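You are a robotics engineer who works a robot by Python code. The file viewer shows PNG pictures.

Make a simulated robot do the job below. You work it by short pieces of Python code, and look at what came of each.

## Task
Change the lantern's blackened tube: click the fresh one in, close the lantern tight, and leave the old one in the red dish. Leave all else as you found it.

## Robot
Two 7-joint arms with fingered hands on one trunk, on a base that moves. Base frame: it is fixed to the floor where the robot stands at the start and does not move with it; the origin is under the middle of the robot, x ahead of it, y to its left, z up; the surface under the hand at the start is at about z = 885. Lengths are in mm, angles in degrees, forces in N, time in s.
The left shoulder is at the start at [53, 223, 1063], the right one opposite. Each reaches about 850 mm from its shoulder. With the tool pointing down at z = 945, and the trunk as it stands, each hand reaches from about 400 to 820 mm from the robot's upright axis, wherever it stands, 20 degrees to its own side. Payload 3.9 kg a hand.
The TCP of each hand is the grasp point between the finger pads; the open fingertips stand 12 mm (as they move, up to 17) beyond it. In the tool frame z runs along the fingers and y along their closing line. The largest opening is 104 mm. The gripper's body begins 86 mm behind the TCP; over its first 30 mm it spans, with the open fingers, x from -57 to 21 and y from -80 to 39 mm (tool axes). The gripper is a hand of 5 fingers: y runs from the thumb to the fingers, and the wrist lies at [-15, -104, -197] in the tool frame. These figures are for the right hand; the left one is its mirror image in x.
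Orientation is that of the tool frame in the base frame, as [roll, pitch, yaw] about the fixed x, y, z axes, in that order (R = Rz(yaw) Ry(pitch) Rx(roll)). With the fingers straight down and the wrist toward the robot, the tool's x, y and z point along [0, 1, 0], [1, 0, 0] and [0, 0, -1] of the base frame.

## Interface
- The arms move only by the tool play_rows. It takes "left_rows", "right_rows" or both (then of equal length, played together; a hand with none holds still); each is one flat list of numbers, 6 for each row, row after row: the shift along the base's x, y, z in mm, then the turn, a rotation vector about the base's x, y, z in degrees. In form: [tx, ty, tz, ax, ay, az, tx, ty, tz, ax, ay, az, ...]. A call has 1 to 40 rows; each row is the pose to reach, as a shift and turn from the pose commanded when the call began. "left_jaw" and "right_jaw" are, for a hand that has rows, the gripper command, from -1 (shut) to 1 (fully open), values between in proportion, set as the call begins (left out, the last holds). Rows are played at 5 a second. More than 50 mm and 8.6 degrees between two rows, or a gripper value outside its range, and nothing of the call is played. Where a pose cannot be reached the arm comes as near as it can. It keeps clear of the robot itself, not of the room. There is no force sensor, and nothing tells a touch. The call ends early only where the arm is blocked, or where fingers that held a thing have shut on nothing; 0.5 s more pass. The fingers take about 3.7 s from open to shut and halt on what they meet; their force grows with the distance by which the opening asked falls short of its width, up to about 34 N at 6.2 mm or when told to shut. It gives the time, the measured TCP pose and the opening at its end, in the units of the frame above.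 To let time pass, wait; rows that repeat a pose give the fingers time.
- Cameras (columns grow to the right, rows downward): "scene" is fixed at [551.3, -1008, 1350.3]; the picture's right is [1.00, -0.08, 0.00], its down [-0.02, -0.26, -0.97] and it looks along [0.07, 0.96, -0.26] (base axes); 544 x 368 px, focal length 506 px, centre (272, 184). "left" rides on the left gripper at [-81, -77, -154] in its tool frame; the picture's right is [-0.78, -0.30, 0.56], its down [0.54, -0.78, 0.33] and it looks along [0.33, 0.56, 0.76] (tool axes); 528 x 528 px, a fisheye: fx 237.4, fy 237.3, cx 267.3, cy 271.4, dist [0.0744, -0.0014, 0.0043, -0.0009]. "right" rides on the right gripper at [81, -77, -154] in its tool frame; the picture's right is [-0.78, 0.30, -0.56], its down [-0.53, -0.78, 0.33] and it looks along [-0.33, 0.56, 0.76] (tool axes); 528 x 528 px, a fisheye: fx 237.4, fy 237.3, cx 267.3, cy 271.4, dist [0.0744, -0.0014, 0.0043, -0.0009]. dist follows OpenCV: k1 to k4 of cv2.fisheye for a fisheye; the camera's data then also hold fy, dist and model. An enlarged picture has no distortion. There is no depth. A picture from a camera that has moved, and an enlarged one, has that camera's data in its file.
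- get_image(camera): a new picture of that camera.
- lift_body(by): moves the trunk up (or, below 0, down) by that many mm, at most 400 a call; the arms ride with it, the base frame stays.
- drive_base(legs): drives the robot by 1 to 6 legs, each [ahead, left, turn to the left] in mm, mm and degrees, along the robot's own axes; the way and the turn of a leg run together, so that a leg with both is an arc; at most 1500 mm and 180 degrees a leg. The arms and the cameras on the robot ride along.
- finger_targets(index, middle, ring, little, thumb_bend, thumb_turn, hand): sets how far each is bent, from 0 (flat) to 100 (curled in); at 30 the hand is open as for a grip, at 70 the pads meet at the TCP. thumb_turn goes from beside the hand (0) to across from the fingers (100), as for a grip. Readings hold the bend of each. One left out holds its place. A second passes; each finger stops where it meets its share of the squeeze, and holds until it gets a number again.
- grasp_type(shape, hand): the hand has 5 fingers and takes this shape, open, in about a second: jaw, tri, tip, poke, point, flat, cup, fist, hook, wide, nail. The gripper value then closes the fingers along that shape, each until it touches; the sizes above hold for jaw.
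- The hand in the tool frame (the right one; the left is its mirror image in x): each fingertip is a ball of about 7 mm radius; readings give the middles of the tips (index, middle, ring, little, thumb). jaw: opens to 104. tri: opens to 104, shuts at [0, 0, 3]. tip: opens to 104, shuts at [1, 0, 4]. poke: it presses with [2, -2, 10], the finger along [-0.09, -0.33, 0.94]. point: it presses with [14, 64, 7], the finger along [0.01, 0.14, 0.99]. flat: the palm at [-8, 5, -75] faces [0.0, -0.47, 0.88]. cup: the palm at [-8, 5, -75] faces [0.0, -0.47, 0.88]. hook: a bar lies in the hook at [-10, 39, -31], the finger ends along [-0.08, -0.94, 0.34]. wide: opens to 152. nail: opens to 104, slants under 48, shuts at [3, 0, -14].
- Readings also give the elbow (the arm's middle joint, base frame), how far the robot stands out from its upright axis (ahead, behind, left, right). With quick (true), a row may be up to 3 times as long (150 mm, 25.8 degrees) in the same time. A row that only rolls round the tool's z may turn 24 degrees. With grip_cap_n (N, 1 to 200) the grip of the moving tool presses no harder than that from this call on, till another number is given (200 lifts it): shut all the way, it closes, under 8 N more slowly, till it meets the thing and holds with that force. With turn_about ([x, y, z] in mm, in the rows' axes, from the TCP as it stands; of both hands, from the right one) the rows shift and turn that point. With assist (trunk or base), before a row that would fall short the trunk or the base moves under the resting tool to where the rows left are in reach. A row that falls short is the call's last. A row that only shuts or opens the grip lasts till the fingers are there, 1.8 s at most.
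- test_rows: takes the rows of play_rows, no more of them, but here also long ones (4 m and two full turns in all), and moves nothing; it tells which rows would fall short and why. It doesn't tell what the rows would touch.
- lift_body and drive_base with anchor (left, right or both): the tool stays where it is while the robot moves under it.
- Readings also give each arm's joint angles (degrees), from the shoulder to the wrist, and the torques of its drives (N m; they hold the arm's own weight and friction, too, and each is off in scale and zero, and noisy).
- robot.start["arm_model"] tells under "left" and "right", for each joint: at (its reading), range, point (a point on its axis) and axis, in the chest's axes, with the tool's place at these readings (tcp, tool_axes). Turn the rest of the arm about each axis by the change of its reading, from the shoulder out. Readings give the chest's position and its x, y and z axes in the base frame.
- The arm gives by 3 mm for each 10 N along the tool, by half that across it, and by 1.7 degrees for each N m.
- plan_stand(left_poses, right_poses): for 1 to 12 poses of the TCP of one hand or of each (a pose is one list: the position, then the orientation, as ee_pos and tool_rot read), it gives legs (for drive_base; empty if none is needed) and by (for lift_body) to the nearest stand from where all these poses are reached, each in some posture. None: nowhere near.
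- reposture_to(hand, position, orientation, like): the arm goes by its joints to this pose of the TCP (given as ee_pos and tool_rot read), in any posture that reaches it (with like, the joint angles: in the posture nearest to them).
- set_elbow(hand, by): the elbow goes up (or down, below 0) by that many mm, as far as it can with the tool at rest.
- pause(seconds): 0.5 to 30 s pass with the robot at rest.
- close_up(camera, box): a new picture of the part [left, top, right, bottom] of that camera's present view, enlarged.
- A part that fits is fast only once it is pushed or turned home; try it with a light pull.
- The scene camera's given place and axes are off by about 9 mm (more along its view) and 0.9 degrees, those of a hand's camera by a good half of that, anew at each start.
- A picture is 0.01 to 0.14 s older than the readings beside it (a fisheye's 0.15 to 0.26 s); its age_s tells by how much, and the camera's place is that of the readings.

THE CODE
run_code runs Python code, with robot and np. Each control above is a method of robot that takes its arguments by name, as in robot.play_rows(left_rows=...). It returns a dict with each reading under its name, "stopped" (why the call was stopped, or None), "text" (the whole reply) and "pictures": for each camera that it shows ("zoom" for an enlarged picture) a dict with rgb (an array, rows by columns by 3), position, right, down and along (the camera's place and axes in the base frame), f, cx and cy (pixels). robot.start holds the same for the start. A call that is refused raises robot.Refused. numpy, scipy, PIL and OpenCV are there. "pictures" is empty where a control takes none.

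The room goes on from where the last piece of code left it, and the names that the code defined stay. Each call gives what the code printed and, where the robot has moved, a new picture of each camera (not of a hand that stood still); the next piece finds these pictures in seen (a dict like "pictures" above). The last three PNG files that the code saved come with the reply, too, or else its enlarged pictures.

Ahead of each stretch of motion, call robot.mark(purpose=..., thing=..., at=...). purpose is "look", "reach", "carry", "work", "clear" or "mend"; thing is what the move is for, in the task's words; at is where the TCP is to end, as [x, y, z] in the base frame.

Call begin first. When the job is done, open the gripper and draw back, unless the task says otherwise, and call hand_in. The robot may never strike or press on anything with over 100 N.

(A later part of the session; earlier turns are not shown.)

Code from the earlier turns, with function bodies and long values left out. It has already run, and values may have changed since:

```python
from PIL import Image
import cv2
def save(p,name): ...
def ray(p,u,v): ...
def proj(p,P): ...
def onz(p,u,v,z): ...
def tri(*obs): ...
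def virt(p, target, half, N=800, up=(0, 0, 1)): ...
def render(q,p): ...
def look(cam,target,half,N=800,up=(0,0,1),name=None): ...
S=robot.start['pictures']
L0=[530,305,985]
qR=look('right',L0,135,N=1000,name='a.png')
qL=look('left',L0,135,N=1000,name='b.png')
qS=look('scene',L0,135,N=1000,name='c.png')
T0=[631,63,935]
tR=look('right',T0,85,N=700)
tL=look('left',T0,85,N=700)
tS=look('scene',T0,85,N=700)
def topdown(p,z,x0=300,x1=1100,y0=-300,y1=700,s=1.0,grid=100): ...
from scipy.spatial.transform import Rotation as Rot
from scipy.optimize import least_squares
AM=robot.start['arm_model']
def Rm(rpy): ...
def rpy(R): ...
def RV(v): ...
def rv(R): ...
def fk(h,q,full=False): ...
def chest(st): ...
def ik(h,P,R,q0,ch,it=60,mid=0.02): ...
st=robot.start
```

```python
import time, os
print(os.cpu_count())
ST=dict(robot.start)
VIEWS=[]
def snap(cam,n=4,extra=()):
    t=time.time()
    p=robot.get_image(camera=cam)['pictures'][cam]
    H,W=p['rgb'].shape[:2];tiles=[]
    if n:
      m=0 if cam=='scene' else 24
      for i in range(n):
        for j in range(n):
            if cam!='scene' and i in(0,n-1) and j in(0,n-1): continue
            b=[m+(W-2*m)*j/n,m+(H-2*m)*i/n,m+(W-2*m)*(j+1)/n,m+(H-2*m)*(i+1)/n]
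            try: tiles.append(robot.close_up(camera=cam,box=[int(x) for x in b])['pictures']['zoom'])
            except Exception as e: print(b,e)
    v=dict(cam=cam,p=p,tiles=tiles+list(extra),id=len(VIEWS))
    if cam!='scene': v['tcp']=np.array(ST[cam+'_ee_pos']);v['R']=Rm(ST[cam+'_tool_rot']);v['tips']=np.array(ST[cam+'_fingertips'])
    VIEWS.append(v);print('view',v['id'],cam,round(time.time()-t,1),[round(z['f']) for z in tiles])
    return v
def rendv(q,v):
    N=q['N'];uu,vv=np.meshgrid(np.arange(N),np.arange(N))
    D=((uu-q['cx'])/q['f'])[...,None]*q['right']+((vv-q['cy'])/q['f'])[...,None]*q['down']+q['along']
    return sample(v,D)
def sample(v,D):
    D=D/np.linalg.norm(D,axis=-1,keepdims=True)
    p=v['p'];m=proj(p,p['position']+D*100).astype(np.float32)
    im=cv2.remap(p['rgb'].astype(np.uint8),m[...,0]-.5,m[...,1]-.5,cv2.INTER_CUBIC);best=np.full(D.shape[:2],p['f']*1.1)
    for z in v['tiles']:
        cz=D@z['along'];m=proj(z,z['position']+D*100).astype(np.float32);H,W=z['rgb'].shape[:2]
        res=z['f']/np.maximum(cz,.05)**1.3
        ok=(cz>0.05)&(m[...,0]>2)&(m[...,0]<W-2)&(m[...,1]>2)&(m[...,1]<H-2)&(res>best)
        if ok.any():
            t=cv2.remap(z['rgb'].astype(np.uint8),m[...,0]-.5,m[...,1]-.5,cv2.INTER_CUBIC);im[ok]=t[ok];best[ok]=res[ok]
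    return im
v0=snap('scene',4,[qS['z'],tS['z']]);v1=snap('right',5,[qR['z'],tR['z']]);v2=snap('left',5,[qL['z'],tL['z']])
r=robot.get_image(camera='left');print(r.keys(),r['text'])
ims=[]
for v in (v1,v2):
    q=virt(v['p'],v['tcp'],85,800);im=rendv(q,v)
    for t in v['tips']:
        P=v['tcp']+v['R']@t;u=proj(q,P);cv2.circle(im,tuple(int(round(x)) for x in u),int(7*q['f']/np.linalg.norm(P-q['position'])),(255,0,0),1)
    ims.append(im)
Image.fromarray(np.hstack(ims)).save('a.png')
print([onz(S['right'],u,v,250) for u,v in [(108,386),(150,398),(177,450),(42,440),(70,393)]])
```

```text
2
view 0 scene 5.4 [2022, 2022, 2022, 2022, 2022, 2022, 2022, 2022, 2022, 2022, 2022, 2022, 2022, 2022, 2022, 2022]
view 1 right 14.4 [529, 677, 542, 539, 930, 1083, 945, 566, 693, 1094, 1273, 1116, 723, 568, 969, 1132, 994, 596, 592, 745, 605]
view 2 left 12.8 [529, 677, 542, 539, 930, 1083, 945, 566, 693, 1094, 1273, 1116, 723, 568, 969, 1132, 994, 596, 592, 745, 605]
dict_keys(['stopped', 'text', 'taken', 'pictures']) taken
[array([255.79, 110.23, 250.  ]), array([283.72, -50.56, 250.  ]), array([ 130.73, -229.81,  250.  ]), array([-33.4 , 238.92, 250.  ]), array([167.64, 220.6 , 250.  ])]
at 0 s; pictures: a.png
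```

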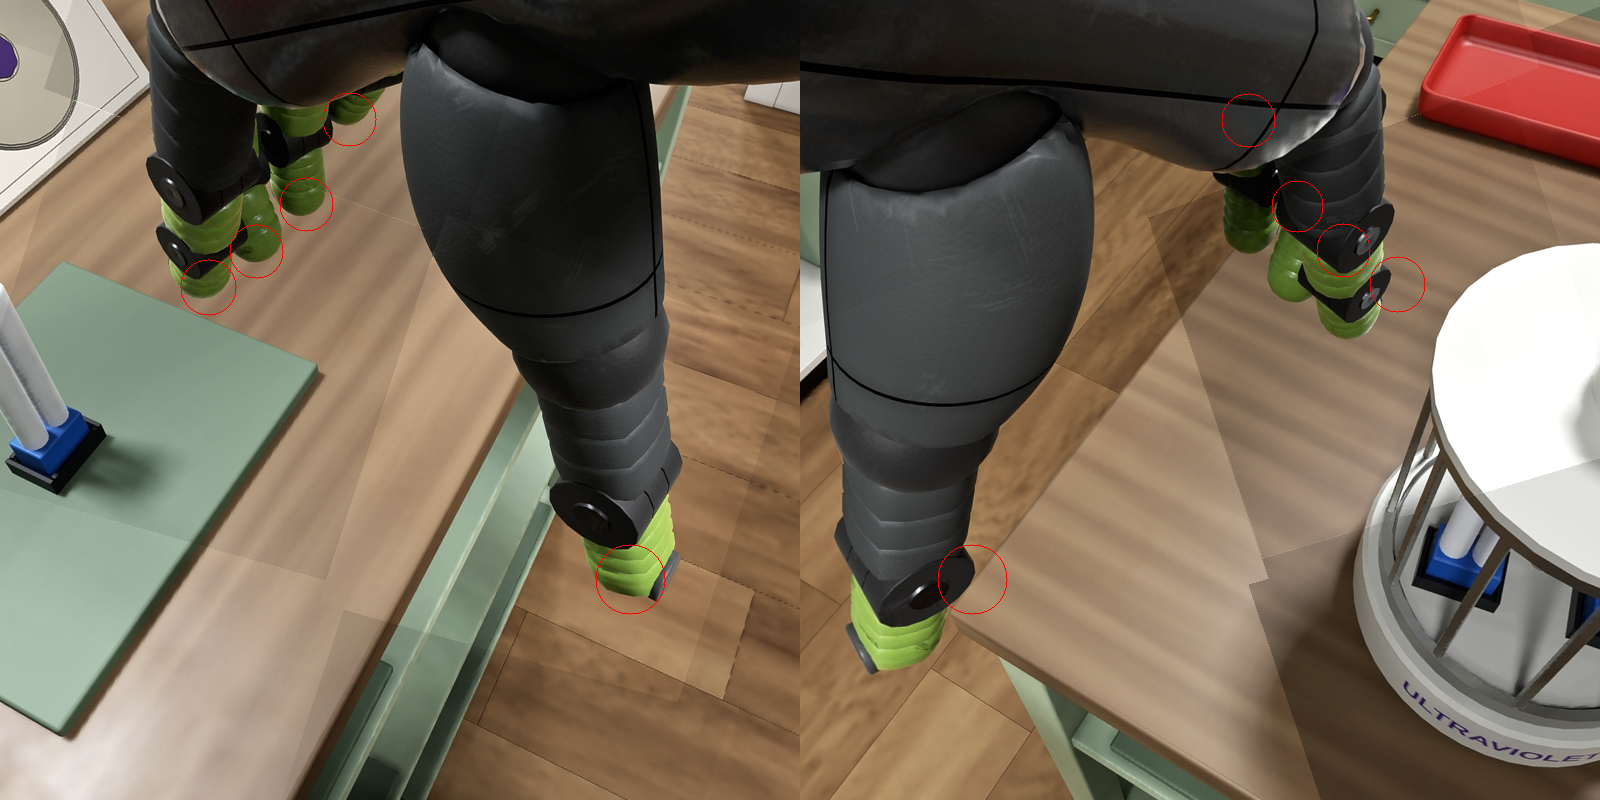

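```python
def Rz(a): return RV([0,0,a])
def down(yaw): return Rm([180,0,yaw])
def stand(x,y,hd,lift):
    c,C=chest(robot.start);return (Rz(hd)@c+[x,y,lift],Rz(hd)@C)
def follow(h,q,poses,ch,step=60):
    out=[];q=np.array(q,float);c,C=ch
    for P,R in poses:
        p0,T0=fk(h,q);p0=C@p0+c;T0=C@T0;w=rv(R@T0.T);n=int(max(1,np.linalg.norm(np.array(P)-p0)/step,np.linalg.norm(w)/15));em=0
        for i in range(1,n+1):
            q,e=ik(h,p0+(np.array(P)-p0)*i/n,RV(w*i/n)@T0,q,ch,it=25);em=max(em,e)
        el=C@fk(h,q,True)[2][3]+c
        print(h,np.round(P),np.round(rpy(R)),'err',round(e,1),round(em,1),q.round(0),'elbow',el.round(0))
    return q
for s in [(30,130,14.5,180),(10,90,14.5,180)]:
    ch=stand(*s);print(s)
    K=[530,305,1075]
    follow('left',robot.start['left_joint angles'],[(K,down(90)),(K,down(0)),(K,down(-30)),(K,down(-60)),(K,down(60)),(K,down(120)),(K,down(150)),(K,down(180)),([527,265,1015],down(104)),([440,440,905],down(90)),([690,440,905],down(90)),([631,63,975],down(104))],ch)
    follow('right',robot.start['right_joint angles'],[([530,305,1180],down(140)),([530,305,1035],down(140)),([620,-170,1000],down(100)),([631,63,975],down(104)),([527,265,1015],down(104)),([527,265,1085],down(104))],ch)
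```

```text
(30, 130, 14.5, 180)
left [ 530  305 1075] [180.   0.  90.] err 0.0 0.0 [106.  31. -93. 108.  62. -73.  68.] elbow [ 267.  578. 1278.]
left [ 530  305 1075] [180.   0.   0.] err 0.0 0.0 [ 93.  26. -75.  76. 112. -80. -56.] elbow [ 286.  557. 1217.]
left [ 530  305 1075] [180.   0. -30.] err 0.0 0.0 [100.  16. -86.  58. 126. -95. -90.] elbow [ 318.  508. 1251.]
left [ 530  305 1075] [180.   0. -60.] err 0.0 0.0 [ 107.    4. -104.   42.  136. -109. -123.] elbow [ 341.  441. 1282.]
left [ 530  305 1075] [180.   0.  60.] err 0.0 0.0 [ 95.  36. -79. 103.  74. -65.  25.] elbow [ 251.  597. 1226.]
left [ 530  305 1075] [-180.    0.  120.] err 0.0 0.0 [ 115.   21. -103.  105.   66.  -85.  101.] elbow [ 294.  530. 1323.]
left [ 530  305 1075] [180.   0. 150.] err 0.0 0.0 [ 123.    9. -114.   94.   83.  -91.  126.] elbow [ 310.  465. 1367.]
left [ 530  305 1075] [180.   0. 180.] err 0.0 0.0 [ 125.   -1. -122.   78.  102.  -97.  144.] elbow [ 321.  409. 1376.]
left [ 527  265 1015] [180.   0. 104.] err 0.0 0.0 [ 107.   20. -104.  106.   56.  -76.   94.] elbow [ 306.  526. 1281.]
left [440 440 905] [180.   0.  90.] err 0.0 0.0 [ 75.  59. -90. 119.  37. -57.  61.] elbow [ 125.  662. 1167.]
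left [690 440 905] [180.   0.  90.] err 0.0 0.0 [ 79.  19. -75.  52.  58. -49.  22.] elbow [ 292.  521. 1139.]
left [631  63 975] [180.   0. 104.] err 0.0 0.0 [ 89. -22. -90.  49.  45. -76.  76.] elbow [ 344.  294. 1192.]
right [ 530  305 1180] [180.   0. 140.] err 0.0 0.0 [ 117.   19.  -89.   93.  -97.   68. -137.] elbow [ 451.  -85. 1340.]
right [ 530  305 1035] [180.   0. 140.] err 0.0 0.0 [ 106.   20. -101.   98. -113.   55. -127.] elbow [ 464.  -84. 1279.]
right [ 620 -170 1000] [180.   0. 100.] err 0.0 0.0 [  92.   84.  -91.  107. -114.   51. -143.] elbow [ 272. -373. 1235.]
right [631  63 975] [180.   0. 104.] err 0.0 0.0 [  94.   51.  -97.  106. -130.   63. -113.] elbow [ 414. -251. 1223.]
right [ 527  265 1015] [180.   0. 104.] err 0.0 0.0 [ 105.   17. -102.  104. -125.   79.  -86.] elbow [ 465.  -70. 1272.]
right [ 527  265 1085] [180.   0. 104.] err 0.0 0.0 [ 113.   18.  -98.  104. -115.   81.  -90.] elbow [ 458.  -75. 1315.]
(10, 90, 14.5, 180)
left [ 530  305 1075] [180.   0.  90.] err 0.0 0.1 [104.  35. -91. 104.  63. -70.  60.] elbow [ 233.  554. 1266.]
left [ 530  305 1075] [180.   0.   0.] err 0.0 0.0 [ 94.  26. -75.  67. 114. -84. -64.] elbow [ 266.  518. 1223.]
left [ 530  305 1075] [180.   0. -30.] err 0.0 0.0 [102.  15. -90.  47. 128. -99. -98.] elbow [ 302.  461. 1258.]
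left [ 530  305 1075] [180.   0. -60.] err 0.0 0.0 [ 106.   -1. -113.   26.  139. -115. -135.] elbow [ 327.  378. 1279.]
left [ 530  305 1075] [180.   0.  60.] err 0.0 0.0 [ 96.  38. -80.  98.  79. -62.  17.] elbow [ 220.  567. 1231.]
left [ 530  305 1075] [-180.    0.  120.] err 0.0 0.0 [ 111.   26. -100.  101.   63.  -85.   93.] elbow [ 262.  515. 1303.]
left [ 530  305 1075] [180.   0. 150.] err 0.0 0.0 [ 120.   14. -113.   91.   78.  -91.  120.] elbow [ 285.  453. 1352.]
left [ 530  305 1075] [180.   0. 180.] err 0.0 0.0 [ 123.    3. -121.   75.   98.  -97.  138.] elbow [ 301.  393. 1366.]
left [ 527  265 1015] [180.   0. 104.] err 0.0 0.0 [ 104.   25. -102.  104.   55.  -74.   86.] elbow [ 271.  511. 1265.]
left [440 440 905] [180.   0.  90.] err 0.0 0.0 [ 77.  61. -89. 113.  43. -51.  53.] elbow [  97.  627. 1175.]
left [690 440 905] [180.   0.  90.] err 0.0 0.0 [ 80.  15. -73.  36.  66. -46.   7.] elbow [ 286.  462. 1147.]
left [631  63 975] [180.   0. 104.] err 0.0 0.0 [ 89. -17. -89.  50.  46. -74.  73.] elbow [ 329.  281. 1192.]
right [ 530  305 1180] [180.   0. 140.] err 0.0 0.0 [ 116.   12.  -89.   82.  -96.   66. -141.] elbow [ 430.  -82. 1338.]
right [ 530  305 1035] [180.   0. 140.] err 0.0 0.0 [ 106.   12. -101.   87. -110.   53. -131.] elbow [ 443.  -82. 1278.]
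right [ 620 -170 1000] [180.   0. 100.] err 0.0 0.0 [  96.   77.  -94.  105. -117.   53. -137.] elbow [ 288. -394. 1235.]
right [631  63 975] [180.   0. 104.] err 0.0 0.0 [  96.   43.  -99.   98. -128.   62. -112.] elbow [ 416. -251. 1227.]
right [ 527  265 1015] [180.   0. 104.] err 0.0 0.0 [ 101.   11.  -98.   94. -125.   79.  -91.] elbow [ 444.  -75. 1253.]
right [ 527  265 1085] [180.   0. 104.] err 0.0 0.0 [ 112.   11.  -98.   93. -115.   79.  -93.] elbow [ 437.  -76. 1312.]
at 0 s; pictures: none, as the robot has not moved
```

```python
def upd(r,show=True,h=None):
    for k,v in r.items():
        if k not in('pictures','text'): ST[k]=v
    if show:
        print('t',ST['time'],'stopped',r['stopped'])
        for a in (('left','right') if h is None else (h,)):
            print(a,ST[a+'_ee_pos'],ST[a+'_tool_rot'],'w',ST[a+'_width'],'q',ST[a+'_joint angles'],'tq',ST[a+'_joint torques'])
    return r
robot.mark(purpose='reach',thing='lantern knob',at=[530,305,1078])
r=upd(robot.lift_body(by=180));print(r['text'])
v3=snap('right',4);v4=snap('left',4)
r=upd(robot.drive_base(legs=[[50,130,14.5]],anchor='right'));print(r['text'])
```

```text
t 2.9 stopped None
left [362.5, 362.4, 1309.2] [179.9, 0.3, 90.0] w 103.9 q [88.3, 67.4, -31.4, 112.3, 84.6, -115.1, 36.3] tq [9.85, 0.36, 3.89, -1.27, -0.48, 0.68, -0.02]
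right [435.9, 41.5, 1271.2] [-179.8, 0.3, 90.1] w 103.5 q [116.0, 11.5, -79.9, 94.1, -100.2, 98.5, -99.2] tq [10.59, 1.38, 7.65, -2.29, -0.59, 0.04, -0.04]
time: 2.9
left_ee_pos: [362.5, 362.4, 1309.2]
left_tool_rot: [179.9, 0.3, 90.0]
left_width: 103.9
left_shape: jaw
left_bend: [30.0, 30.0, 30.0, 30.0, 30.0, 97.0]
left_fingertips: [[-6.1, 59.0, 2.6], [10.7, 59.2, 3.4], [27.5, 60.2, 0.3], [42.9, 56.7, -18.9], [0.4, -58.6, 2.1]]
left_joint angles: [88.3, 67.4, -31.4, 112.3, 84.6, -115.1, 36.3]
left_joint torques: [9.85, 0.36, 3.89, -1.27, -0.48, 0.68, -0.02]
left_elbow: [146.2, 521.5, 1265.1]
right_ee_pos: [435.9, 41.5, 1271.2]
right_tool_rot: [-179.8, 0.3, 90.1]
right_width: 103.5
right_shape: jaw
right_bend: [30.0, 30.0, 30.0, 30.0, 30.0, 97.0]
right_fingertips: [[5.1, 58.0, 3.5], [-10.8, 58.8, 3.5], [-28.0, 58.5, -0.5], [-42.8, 56.5, -19.0], [-0.1, -59.0, 1.9]]
right_joint angles: [116.0, 11.5, -79.9, 94.1, -100.2, 98.5, -99.2]
right_joint torques: [10.59, 1.38, 7.65, -2.29, -0.59, 0.04, -0.04]
right_elbow: [299.1, -266.6, 1397.8]
trunk travel left (down, up): [-366.0, 25.0]
robot x, y, heading: [-0.3, 1.6, -0.0]
stands out: [512.0, 322.0, 601.0, 327.0]
chest position: [-28.2, 1.7, 1251.0]
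chest axes: [[1.0, 0.0, -0.0041], [0.0, 1.0, -0.0021], [0.0041, 0.0021, 1.0]]
view 3 right 7.7 [500, 510, 509, 883, 892, 533, 530, 905, 918, 554, 553, 562]
view 4 left 7.3 [500, 510, 509, 883, 892, 533, 530, 905, 918, 554, 553, 562]
t 6.2 stopped None
left [290.6, 578.8, 1308.4] [180.0, 0.2, 104.7] w 103.9 q [88.3, 67.6, -31.3, 112.2, 84.7, -115.1, 36.1] tq [8.83, 0.65, 4.2, -1.26, -0.4, 0.81, -0.09]
right [433.7, 44.6, 1272.7] [-180.0, 0.0, 90.2] w 103.5 q [117.8, 49.6, -74.0, 123.7, -91.9, 109.3, -95.5] tq [7.98, -3.92, 6.07, -3.01, -0.53, 0.06, 0.02]
time: 6.2
left_ee_pos: [290.6, 578.8, 1308.4]
left_tool_rot: [180.0, 0.2, 104.7]
left_width: 103.9
left_shape: jaw
left_bend: [30.0, 30.0, 30.0, 30.0, 30.0, 97.0]
left_fingertips: [[-6.1, 59.0, 2.6], [10.7, 59.2, 3.4], [27.5, 60.2, 0.3], [42.9, 56.7, -18.9], [0.4, -58.6, 2.1]]
left_joint angles: [88.3, 67.6, -31.3, 112.2, 84.7, -115.1, 36.1]
left_joint torques: [8.83, 0.65, 4.2, -1.26, -0.4, 0.81, -0.09]
left_elbow: [39.5, 678.0, 1267.0]
right_ee_pos: [433.7, 44.6, 1272.7]
right_tool_rot: [-180.0, 0.0, 90.2]
right_width: 103.5
right_shape: jaw
right_bend: [30.0, 30.0, 30.0, 30.0, 30.0, 97.0]
right_fingertips: [[5.1, 58.0, 3.5], [-10.8, 58.8, 3.5], [-28.0, 58.5, -0.5], [-42.8, 56.5, -19.0], [-0.1, -59.0, 1.9]]
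right_joint angles: [117.8, 49.6, -74.0, 123.7, -91.9, 109.3, -95.5]
right_joint torques: [7.98, -3.92, 6.07, -3.01, -0.53, 0.06, 0.02]
right_elbow: [350.9, -258.2, 1360.6]
trunk travel left (down, up): [-366.0, 26.0]
robot x, y, heading: [33.1, 136.5, 14.8]
stands out: [438.0, 322.0, 600.0, 529.0]
chest position: [5.9, 131.3, 1251.0]
chest axes: [[0.9672, 0.2539, -0.0036], [-0.2539, 0.9672, -0.0009], [0.0033, 0.0018, 1.0]]
at 6 s; pictures: scene, right, left, 109_zoom.png, 110_zoom.png, 111_zoom.png
```

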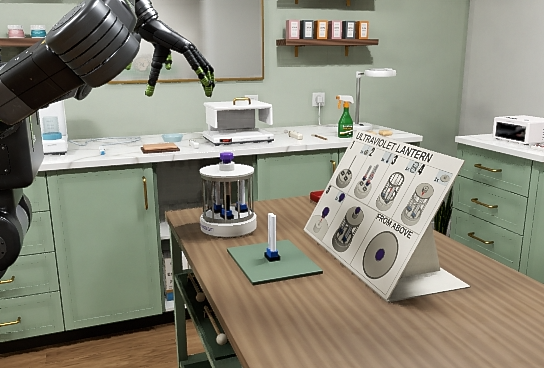

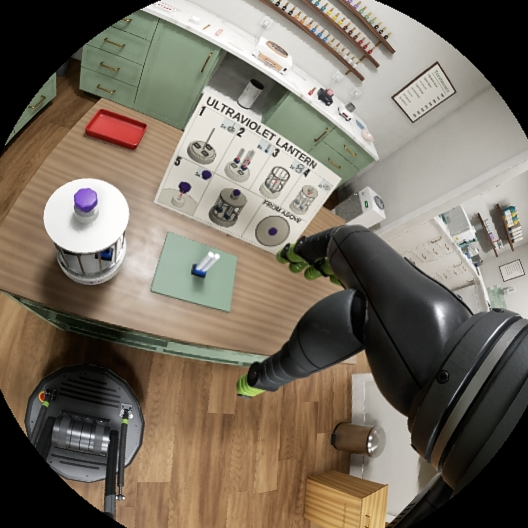

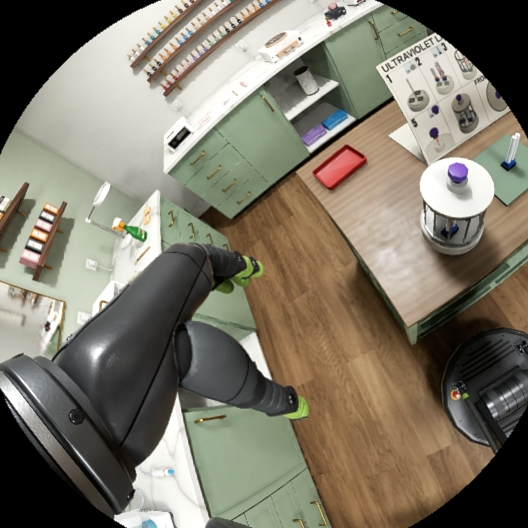

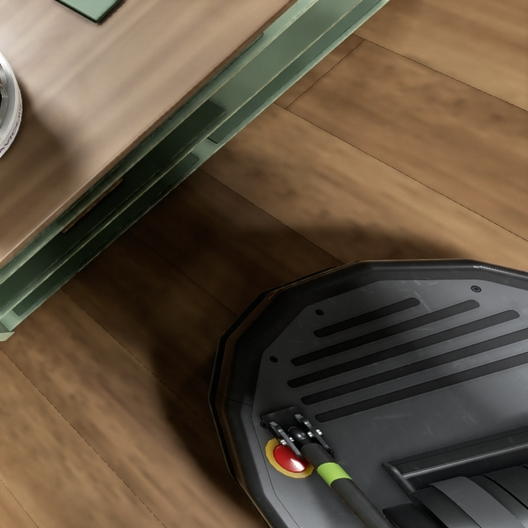

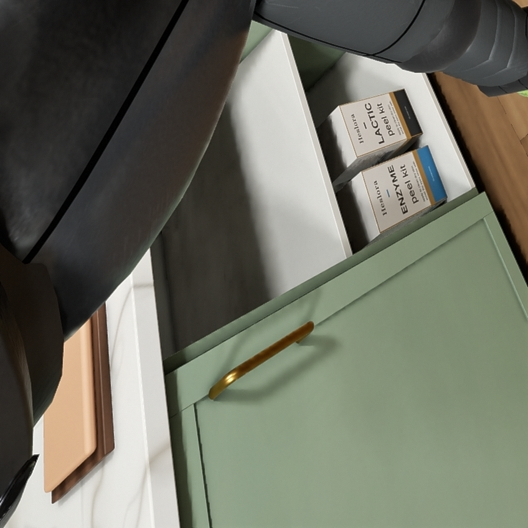

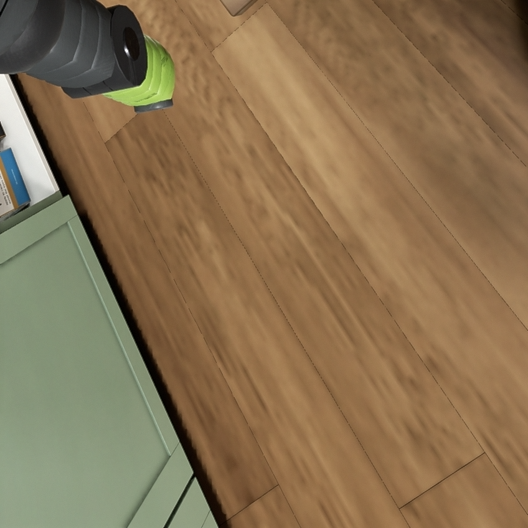

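```python
v5=snap('left',4)
CMD={h:[np.array(ST[h+'_ee_pos']),Rm(ST[h+'_tool_rot'])] for h in('left','right')}
def meas(h): return np.array(ST[h+'_ee_pos']),Rm(ST[h+'_tool_rot'])
def sync(h): CMD[h]=list(meas(h))
def dense(h,wps,v,w,blend):
    P0,R0=CMD[h];Ps=[P0];Rs=[R0]
    for P,R in wps:
        P=Ps[-1] if P is None else np.array(P,float);R=Rs[-1] if R is None else R
        a,A=Ps[-1],Rs[-1];d=rv(R@A.T);n=int(max(1,np.linalg.norm(P-a)/v*40,np.linalg.norm(d)/w*40))
        for i in range(1,n+1): Ps.append(a+(P-a)*i/n);Rs.append(RV(d*i/n)@A)
    Ps=np.array(Ps);Q=Rot.from_matrix(np.array(Rs)).as_quat()
    for i in range(1,len(Q)):
        if Q[i]@Q[i-1]<0:Q[i]*=-1
    k=int(blend/v*40)
    if k>0 and len(wps)>1:
        X=np.hstack([Ps,Q]);Y=X.copy()
        for i in range(len(X)):
            m=min(k,i,len(X)-1-i);Y[i]=X[i-m:i+m+1].mean(0)
        Ps=Y[:,:3];Q=Y[:,3:]
    return Ps,Q
def prof(n):
    if n<=2: return np.arange(1,n+1)/n
    s=np.ones(n);s[0]=.5;s[-1]=.4
    if n>5:s[1]=.85;s[-2]=.75
    return np.cumsum(s)/s.sum()
def nrows(L):
    n=1
    while np.diff(np.r_[0,prof(n)]).max()*L>1.0001:n+=1
    return n
def mkrows(h,Ps,Q,n):
    P0,R0=CMD[h];rows=[];prev=np.zeros(3);poses=[]
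    for s in prof(n):
        i=int(round(s*(len(Ps)-1)));R=Rot.from_quat(Q[i]).as_matrix();w=rv(R@R0.T);a=np.linalg.norm(w)
        if a>90:
            w2=w*(a-360)/a
            if np.linalg.norm(w2-prev)<np.linalg.norm(w-prev):w=w2
        prev=w;rows+=list(Ps[i]-P0)+list(w);poses.append((Ps[i],R))
    return [round(float(x),3) for x in rows],poses
def move(left=None,right=None,v=40,w=8,blend=25,n=0,hold=0,test=False,show=True,**kw):
    D={h:dense(h,x,v,w,blend) for h,x in(('left',left),('right',right)) if x is not None}
    n=max([n]+[nrows((len(d[0])-1)/40) for d in D.values()])
    args={};end={}
    for h,d in D.items():
        rows,poses=mkrows(h,d[0],d[1],n);args[h+'_rows']=rows+rows[-6:]*hold;end[h]=poses[-1]
    if test:
        r=robot.test_rows(**args);print(n,'rows:',r['text']);return r
    r=robot.play_rows(**args,**kw);upd(r,False)
    print('rows',n,'t',ST['time'],'stopped',r['stopped'])
    extra=[l for l in r['text'].split('\n') if l.split(':')[0] not in ST]
    if extra:print(extra)
    for h in D:
        CMD[h]=[end[h][0].copy(),end[h][1].copy()];P,R=meas(h)
        if show:print(h,P,ST[h+'_tool_rot'],'err',P-CMD[h][0],rv(R@CMD[h][1].T),'w',ST[h+'_width'],'\n  q',ST[h+'_joint angles'],'tq',ST[h+'_joint torques'],'\n  tips',ST[h+'_fingertips'],ST[h+'_bend'])
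        if r['stopped']:sync(h)
    if r['stopped']: raise RuntimeError('stopped: '+str(r['stopped']))
    return r
def jaw(wd,full=104): return 2*wd/full-1
robot.mark(purpose='reach',thing='lantern knob',at=[530,305,1078])
wp=[([530,305,1125],down(0))]
move(left=wp,test=True)
r=upd(robot.grasp_type(shape='tri',hand='left'),h='left');print(ST['left_fingertips'],ST['left_bend'])
move(left=wp,left_jaw=jaw(60))
v6=snap('left',4)
save(seen['scene'],'a.png')
```

```text
view 5 left 7.2 [500, 510, 509, 883, 892, 533, 530, 905, 918, 554, 553, 562]
15 rows: every row is in reach
left fingertips at the last pose, as now bent (base frame): [[524.0, 246.0, 1123.0], [541.0, 245.0, 1122.0], [558.0, 244.0, 1126.0], [573.0, 247.0, 1146.0], [530.0, 363.0, 1124.0]]
t 7.1 stopped None
left [290.7, 578.3, 1308.4] [180.0, 0.1, 104.7] w 101.9 q [88.3, 67.6, -31.3, 112.2, 84.6, -115.1, 36.1] tq [9.72, 0.19, 3.92, -0.87, -0.39, 0.72, -0.07]
[[-9.1, 58.6, 2.7], [9.4, 59.4, 3.2], [24.5, -6.5, -50.5], [37.2, -8.1, -55.8], [0.2, -60.1, 2.1]] [31.0, 30.0, 92.0, 92.0, 30.0, 97.0]
rows 15 t 11.4 stopped None
left [ 531.6  303.3 1126.7] [179.8, 0.0, 0.0] err [ 1.6 -1.7  1.7] [-0.2  0.   0. ] w 58.8 
  q [80.6, 14.7, -53.6, 61.0, 97.6, -96.0, -58.1] tq [19.34, 0.09, 5.25, 2.93, 0.66, 0.44, -0.01] 
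  tips [[-8.2, 36.8, 4.2], [9.7, 37.6, 3.4], [25.1, -7.1, -55.0], [36.9, -8.3, -62.6], [0.8, -38.7, 2.8]] [47.0, 47.0, 95.0, 96.0, 48.0, 100.0]
view 6 left 8.5 [500, 510, 509, 883, 892, 533, 530, 905, 918, 554, 553, 562]
at 11 s; pictures: scene, left, a.png
```

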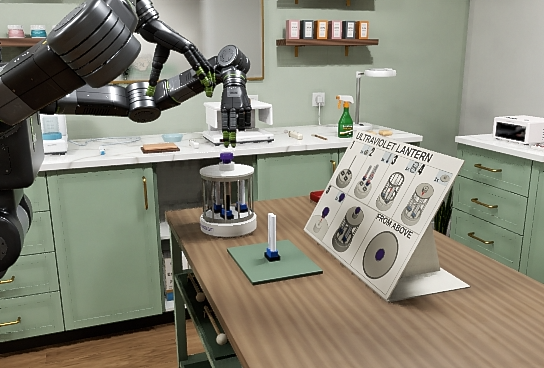

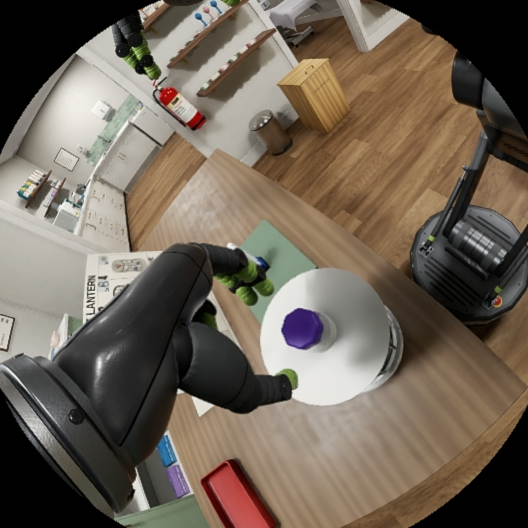

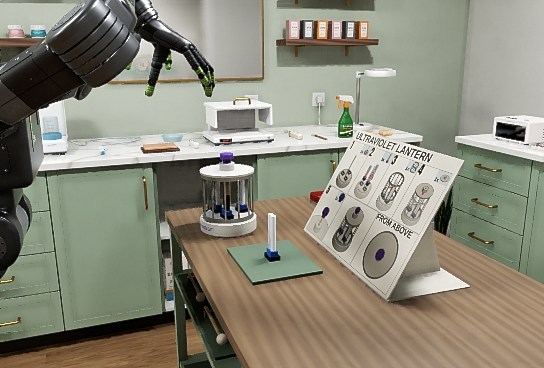

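```python
sync('left')
sift=cv2.SIFT_create(2500,contrastThreshold=0.02)
def planeD(v,o,a,b,na,nb):
    A,B=np.meshgrid(np.arange(na),np.arange(nb))
    return np.array(o)+A[...,None]*np.array(a,float)+B[...,None]*np.array(b,float)-v['p']['position']
HM={}
def handmask(cam):
    m=np.zeros((528,528),np.uint8);cv2.circle(m,(267,271),270,255,-1)
    poly=np.array([[0,340],[45,345],[110,280],[170,235],[230,235],[280,270],[280,310],[225,305],[260,365],[315,365],[315,425],[240,425],[180,410],[145,470],[145,528],[0,528]])
    if cam=='right': poly=np.array([[528,300],[470,305],[410,255],[350,218],[270,240],[255,290],[310,295],[270,355],[230,375],[232,402],[300,395],[360,370],[400,425],[440,500],[528,528]])
    cv2.fillPoly(m,[poly],0);return m
def feats(v):
    if 'F' in v:return v['F']
    F={};p=v['p'];M=handmask(v['cam']) if v['cam']!='scene' else np.full((368,544),255,np.uint8)
    ex=Rz(14.5)@[1,0,0];ey=Rz(14.5)@[0,1,0];cu=ex*0.5+np.array([0,0,.866])
    Ds=[('table',planeD(v,[1100,700,882],[0,-.8,0],[-.8,0,0],1400,1000)),('floor',planeD(v,[1500,1500,0],[0,-2.5,0],[-2.5,0,0],1200,900)),('card',planeD(v,np.array([735,280,882])+cu*340,-ey*.5,-cu*.5,900,700))]
    for az in range(0,360,60):
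        q=virt(p,p['position']+100*np.array([np.cos(np.radians(az)),np.sin(np.radians(az)),0]),65,900);q['cy']=200
        uu,vv=np.meshgrid(np.arange(900),np.arange(900));Ds.append(('bg',((uu-q['cx'])/q['f'])[...,None]*q['right']+((vv-q['cy'])/q['f'])[...,None]*q['down']+q['along']))
    for name,D in Ds:
        m=proj(p,p['position']+D).astype(np.float32);mk=cv2.remap(M,m[...,0],m[...,1],cv2.INTER_NEAREST);mk[D@p['along']<=0]=0
        mk=cv2.erode(mk,np.ones((15,15),np.uint8))
        if mk.mean()<5:continue
        g=cv2.cvtColor(sample(v,D),cv2.COLOR_RGB2GRAY);k,d=sift.detectAndCompute(g,mk)
        if not k:continue
        pt=np.array([x.pt for x in k],np.float32)-0.25
        rays=D[0,0]+pt[:,:1]*(D[0,1]-D[0,0])+pt[:,1:]*(D[1,0]-D[0,0]);rays/=np.linalg.norm(rays,axis=1,keepdims=True)
        an=np.array([x.angle for x in k])
        if name in F:F[name]=tuple(np.concatenate([a,b]) for a,b in zip(F[name],(rays,d,an)))
        else:F[name]=(rays,d,an)
    v['F']=F;return F
def epi(c1,r1,c2,r2):
    b=c2-c1;b=b/np.linalg.norm(b);n1=np.cross(b,r1);n2=np.cross(b,r2)
    return (n1*r2).sum(1)/np.sqrt((n1**2).sum(1)+(n2**2).sum(1)+1e-9)
MATCH={}
def match(a,b):
    Fa,Fb=feats(a),feats(b);R1=[];R2=[];bf=cv2.BFMatcher();cnt={}
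    ca,cb=a['p']['position'],b['p']['position']
    if np.linalg.norm(ca-cb)<50:return
    for n in Fa:
        if n not in Fb or len(Fb[n][0])<3:continue
        ms=[m for m,k in bf.knnMatch(Fa[n][1],Fb[n][1],k=2) if m.distance<.75*k.distance and abs((Fa[n][2][m.queryIdx]-Fb[n][2][m.trainIdx]+180)%360-180)<20]
        if not ms:continue
        r1=Fa[n][0][[m.queryIdx for m in ms]];r2=Fb[n][0][[m.trainIdx for m in ms]]
        ok=np.abs(epi(ca,r1,cb,r2))<0.04
        if n in('table','floor'):
            z=882 if n=='table' else 0
            ok&=np.linalg.norm(ca+r1*(z-ca[2])/r1[:,2:]-cb-r2*(z-cb[2])/r2[:,2:],axis=1)<(60 if n=='table' else 120)
        if ok.sum()>=4:R1.append(r1[ok]);R2.append(r2[ok]);cnt[n]=int(ok.sum())
    if R1:MATCH[(a['id'],b['id'])]=(np.vstack(R1),np.vstack(R2));print(a['id'],b['id'],cnt)
t=time.time()
for v in VIEWS:feats(v)
print(time.time()-t)
for i in range(len(VIEWS)):
    for j in range(i+1,len(VIEWS)):match(VIEWS[i],VIEWS[j])
print(time.time()-t)
```

```text
45.692606925964355
0 1 {'card': 636}
0 2 {'floor': 29, 'card': 619, 'bg': 11}
0 3 {'card': 696, 'bg': 7}
0 4 {'floor': 25, 'card': 589, 'bg': 12}
0 5 {'floor': 12, 'card': 228, 'bg': 17}
0 6 {'card': 129}
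1 2 {'table': 87, 'floor': 46, 'card': 750, 'bg': 429}
1 3 {'table': 110, 'floor': 230, 'card': 777, 'bg': 735}
1 4 {'table': 50, 'floor': 33, 'card': 576, 'bg': 358}
1 5 {'table': 6, 'card': 173, 'bg': 77}
1 6 {'floor': 117, 'card': 77, 'bg': 211}
2 3 {'table': 22, 'floor': 28, 'card': 901, 'bg': 502}
2 4 {'table': 82, 'floor': 145, 'card': 737, 'bg': 783}
2 5 {'table': 31, 'floor': 55, 'card': 191, 'bg': 287}
2 6 {'table': 14, 'card': 92, 'bg': 62}
3 4 {'table': 245, 'floor': 44, 'card': 795, 'bg': 638}
3 5 {'table': 9, 'floor': 7, 'card': 284, 'bg': 154}
3 6 {'floor': 170, 'card': 94, 'bg': 245}
4 5 {'table': 82, 'floor': 91, 'card': 315, 'bg': 481}
4 6 {'table': 14, 'card': 135, 'bg': 96}
5 6 {'table': 9, 'floor': 15, 'card': 11, 'bg': 37}
49.557050704956055
at 11 s; pictures: none, as the robot has not moved
```

```python
CAL={c:np.zeros(6) for c in('scene','left','right')}
def corr(v,cal=None,dv=None):
    cal=CAL[v['cam']] if cal is None else cal;dv=v.get('dv',np.zeros(6)) if dv is None else dv
    R=v.get('R',np.eye(3))
    return v['p']['position']+R@cal[:3]+dv[:3],RV(dv[3:])@R@RV(cal[3:])@R.T
def fix(q,v):
    c,Q=corr(v);return {**q,'position':c,'right':Q@q['right'],'down':Q@q['down'],'along':Q@q['along']}
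def BA(sp=0.5,sr=0.1):
    ids=sorted({i for k in MATCH for i in k});cams=['scene','left','right'];rng=np.random.default_rng(0)
    MM={}
    for k,(a,b) in MATCH.items():
        i=rng.permutation(len(a))[:350];MM[k]=(a[i],b[i])
    def res(x,raw=False):
        C={i:corr(VIEWS[i],x[6*cams.index(VIEWS[i]['cam']):][:6],x[18+6*n:24+6*n]) for n,i in enumerate(ids)}
        E=[epi(C[i][0],a@C[i][1].T,C[j][0],b@C[j][1].T) for (i,j),(a,b) in MM.items()]
        if raw:return E
        e=np.concatenate(E)/sig;e=np.sign(e)*np.sqrt(np.log1p(e**2))
        return np.r_[e*.7,x[:18]/np.tile([10,10,10,.9,.9,.9],3),x[18:]/np.tile([sp]*3+[sr]*3,len(ids))]
    x=np.r_[np.concatenate([CAL[c] for c in cams]),np.concatenate([VIEWS[i].get('dv',np.zeros(6)) for i in ids])]
    for sig in(.004,.0005):
        s=least_squares(res,x,max_nfev=25);x=s.x
    sd=np.sqrt(np.diag(np.linalg.inv(s.jac.T@s.jac)))
    for n,c in enumerate(cams):CAL[c]=x[6*n:6*n+6];print(c,CAL[c],'+-',sd[6*n:6*n+6])
    for n,i in enumerate(ids):VIEWS[i]['dv']=x[18+6*n:24+6*n];print(i,VIEWS[i]['cam'],VIEWS[i]['dv'])
    print('median mrad',np.median(np.abs(np.concatenate(res(x,True))))*1000)
t=time.time();BA();print(time.time()-t)
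print('knob top',tri((fix(qR,v1),497,165),(fix(qL,v2),498,243),(fix(qS,v0),511,136)))
print('tube tops',tri((fix(tR,v1),311,178),(fix(tL,v2),349,210),(fix(tS,v0),352,116)),tri((fix(tR,v1),368,157),(fix(tL,v2),390,182),(fix(tS,v0),374,132)))
print('holder corner',tri((fix(tR,v1),305,529),(fix(tL,v2),357,599)),tri((fix(tR,v1),427,474),(fix(tL,v2),453,515),(fix(tS,v0),341,562)))
def vq(v,target,half,N=800,up=(0,0,1)):
    # calibrated virtual view
    c,Q=corr(v);q=virt({'position':c},target,half,N,up)
    uu,vv=np.meshgrid(np.arange(N),np.arange(N))
    D=((uu-q['cx'])/q['f'])[...,None]*q['right']+((vv-q['cy'])/q['f'])[...,None]*q['down']+q['along']
    q['rgb']=sample(v,D@Q);q['v']=v;return q
def drawtips(im,q,P0,R,tips):
    for t in tips:
        P=P0+R@t;u=proj(q,P);cv2.circle(im,tuple(int(round(x)) for x in u),int(7*q['f']/np.linalg.norm(P-q['position'])),(255,0,0),1)
ims=[]
for v in (v1,v2,v6):
    q=vq(v,v['tcp'],85,650);im=q['rgb'].copy();drawtips(im,q,v['tcp'],v['R'],v['tips']);ims.append(im)
Image.fromarray(np.hstack(ims)).save('a.png')
```

```text
scene [-6.68  6.62 -0.07  0.35  0.44  0.15] +- [3.4  2.55 5.87 0.12 0.12 0.18]
left [-0.21 13.93 -0.57  0.28 -0.13  0.21] +- [0.49 0.49 5.8  0.07 0.07 0.15]
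right [ 3.91 -3.18  0.68  0.16  0.13  0.31] +- [0.62 0.68 5.78 0.1  0.1  0.16]
0 scene [-0.02  0.02 -0.    0.    0.01  0.  ]
1 right [ 0.53 -0.06  0.34  0.02  0.04 -0.  ]
2 left [ 0.39 -0.49  0.94  0.01 -0.06  0.02]
3 right [-0.54  0.07 -0.34 -0.02 -0.04 -0.  ]
4 left [-0.21  0.06 -0.36  0.08 -0.01 -0.02]
5 left [-0.19  0.36  0.33 -0.06  0.03  0.  ]
6 left [ 0.04  0.05 -0.91  0.03  0.04 -0.  ]
median mrad 0.1479152358487106
2.1885976791381836
knob top (array([ 520.4,  301.4, 1095. ]), array([0.3, 0.5, 0.8]))
tube tops (array([619.3,  76.2, 999.3]), array([0.2, 0. , 0.2])) (array([623.4,  63.1, 999.2]), array([0.4, 0.1, 0.5]))
holder corner (array([604.6,  82.8, 895.2]), array([0.1, 0.1])) (array([614.3,  48.4, 896. ]), array([0.6, 0.9, 0.6]))
at 11 s; pictures: a.png
```

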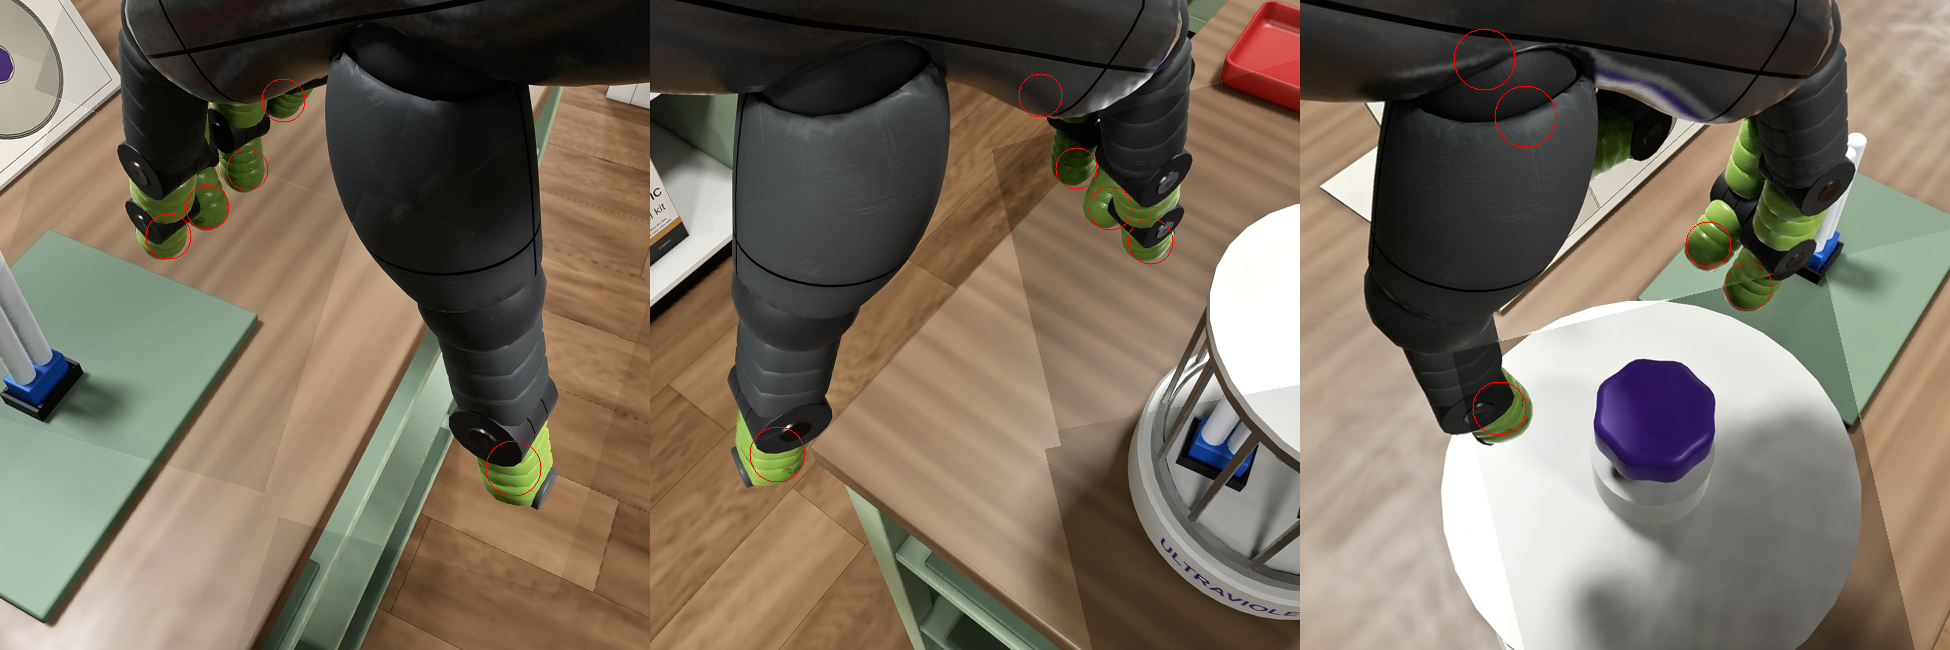

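```python
def grab(cam,*regs):
    # present view with enlarged tiles round the given (target, half) regions
    p=robot.get_image(camera=cam)['pictures'][cam];v=dict(cam=cam,p=p,tiles=[],id=None)
    if cam!='scene': v['tcp'],v['R']=meas(cam);v['tips']=np.array(ST[cam+'_fingertips'])
    c,Q=corr(v);H,W=p['rgb'].shape[:2]
    for t,half in regs:
        q=virt({'position':c},t,half,100)
        cs=np.array([proj(p,p['position']+100*ray(q,u,w)@Q) for u,w in((0,50),(100,50),(50,0),(50,100),(10,10),(90,90),(10,90),(90,10))])
        m=(cs.max(0)+cs.min(0))/2;h=(cs.max(0)-cs.min(0)).max()/2
        v['tiles'].append(robot.close_up(camera=cam,box=[int(max(0,m[0]-h)),int(max(0,m[1]-h)),int(min(W,m[0]+h)),int(min(H,m[1]+h))])['pictures']['zoom'])
    return v
def circ(c,r,z,n=120):
    a=np.linspace(0,2*np.pi,n,endpoint=False);return np.c_[c[0]+r*np.cos(a),c[1]+r*np.sin(a),np.full(n,z)]
def dots(im,q,P,col=(255,0,0),rad=1):
    for u in np.atleast_2d(proj(q,P)):
        if np.abs(u).max()<1e4: cv2.circle(im,(int(round(u[0]*8)),int(round(u[1]*8))),rad*8,col,-1,cv2.LINE_AA,3)
def put(ims,name='a.png'):
    Image.fromarray(np.hstack(ims)).save(name)
C0=np.array([520.4,301.4])
vs=grab('scene',([520,301,1100],75),([520,301,960],85))
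model=[(72.5,1052),(72.5,1048),(20,1070),(20,1052),(18,1095),(18,1082),(11,1070),(69,1037),(69,924),(69,933),(75,922),(75,893)]
ims=[]
for v,t,hf in((vs,[520,301,1020],150),(v1,[520,301,1000],140)):
    q=vq(v,t,hf,1000);im=q['rgb'].copy()
    for r_,z in model:dots(im,q,circ(C0,r_,z,60 if r_>30 else 20))
    if v is vs:drawtips(im,q,*meas('left'),np.array(ST['left_fingertips']))
    ims.append(im)
put(ims)
q=vq(vs,[520,301,1110],60,900);im=q['rgb'].copy();drawtips(im,q,*meas('left'),np.array(ST['left_fingertips']))
for r_,z in model:dots(im,q,circ(C0,r_,z,60 if r_>30 else 20))
put([im],'b.png')
```

```text
at 11 s; pictures: a.png, b.png
```

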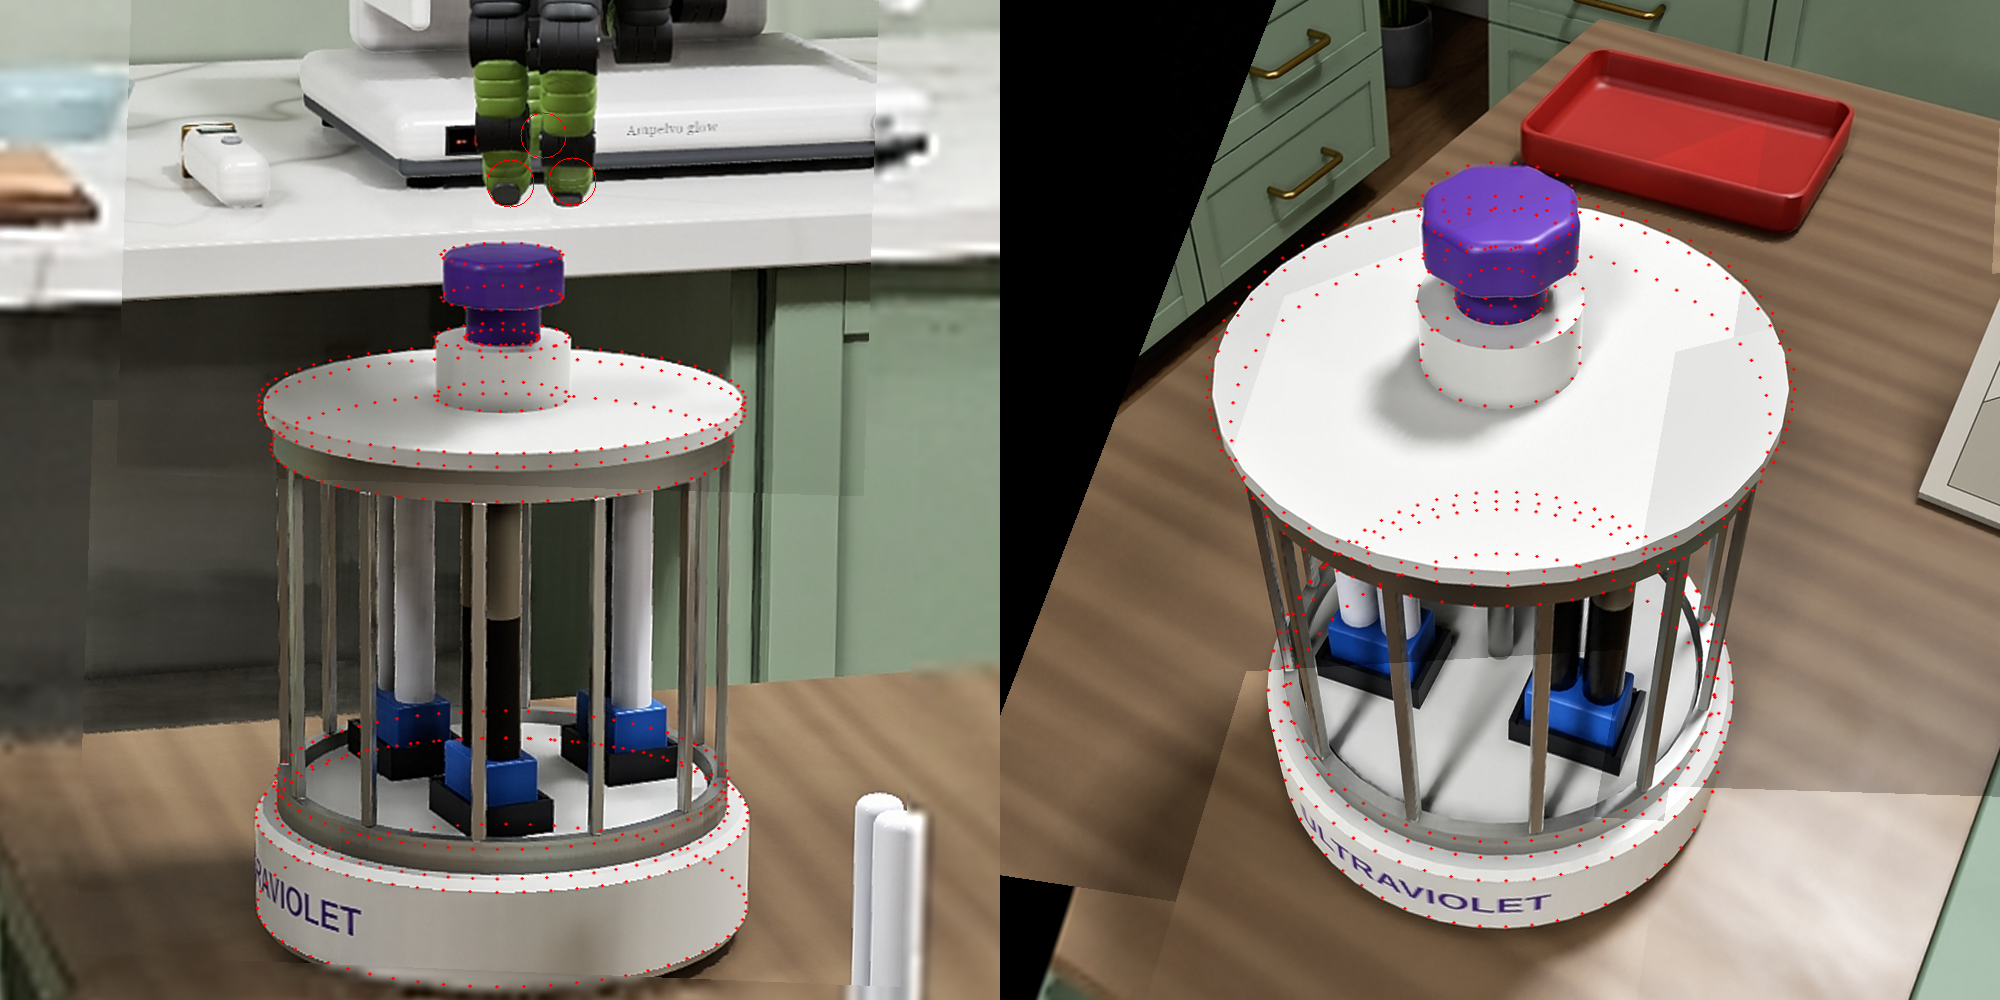

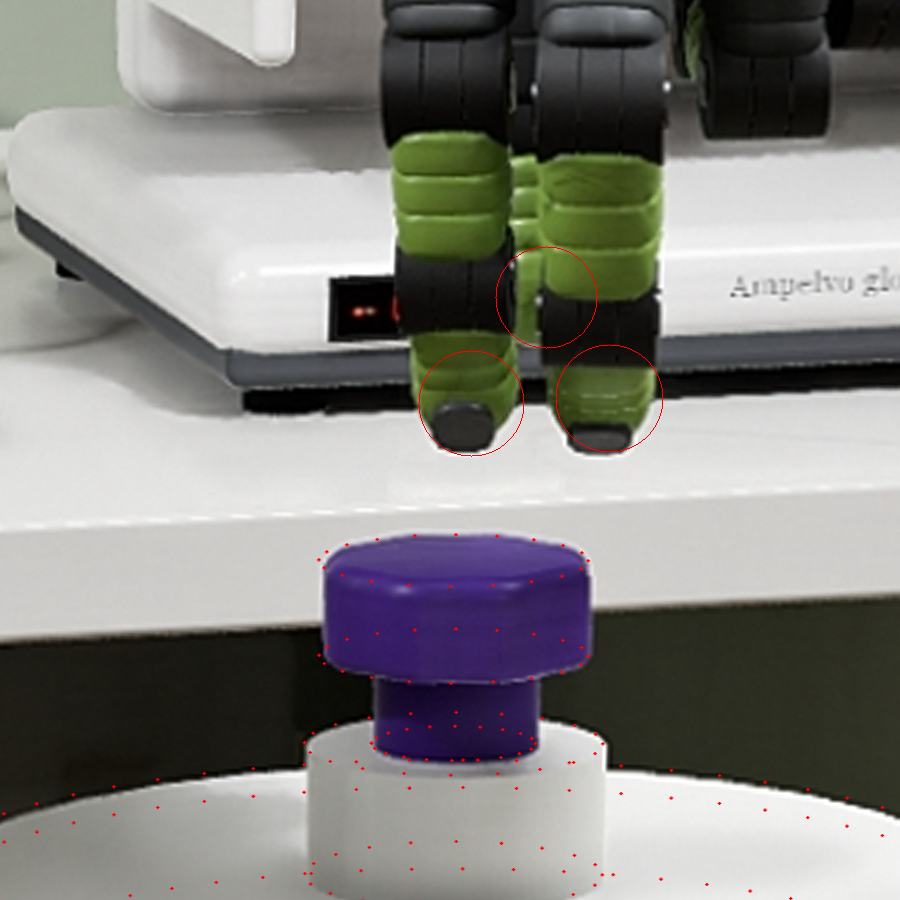

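```python
def plan(v,c,z,half,N=700,step=10):
    # calibrated top view of the plane z, +x up, +y left
    pos,Q=corr(v);s=2*half/N
    A,B=np.meshgrid(np.arange(N),np.arange(N))
    P=np.stack([c[0]+half-B*s,c[1]+half-A*s,np.full(A.shape,float(z))],-1)
    im=sample(v,(P-pos)@Q).copy()
    if step:
        k=int(half//step)
        for i in range(-k,k+1):
            for j in range(-k,k+1):
                cv2.circle(im,(int(round(N/2+i*step/s)),int(round(N/2+j*step/s))),3 if i==j==0 else 1,(255,0,0) if i==0 or j==0 else (0,255,255),-1)
    return im
ims=[]
for v in(v6,v2,v1):
    im=plan(v,C0,1094,30,600);cv2.circle(im,(300,300),180,(255,255,0),1);ims.append(im)
put(ims)
ims=[]
for v in(v6,v2,v1):
    im=plan(v,C0,1052,80,640,0);cv2.circle(im,(320,320),288,(255,0,0),1);ims.append(im)
put(ims,'b.png')
```

```text
at 11 s; pictures: a.png, b.png
```

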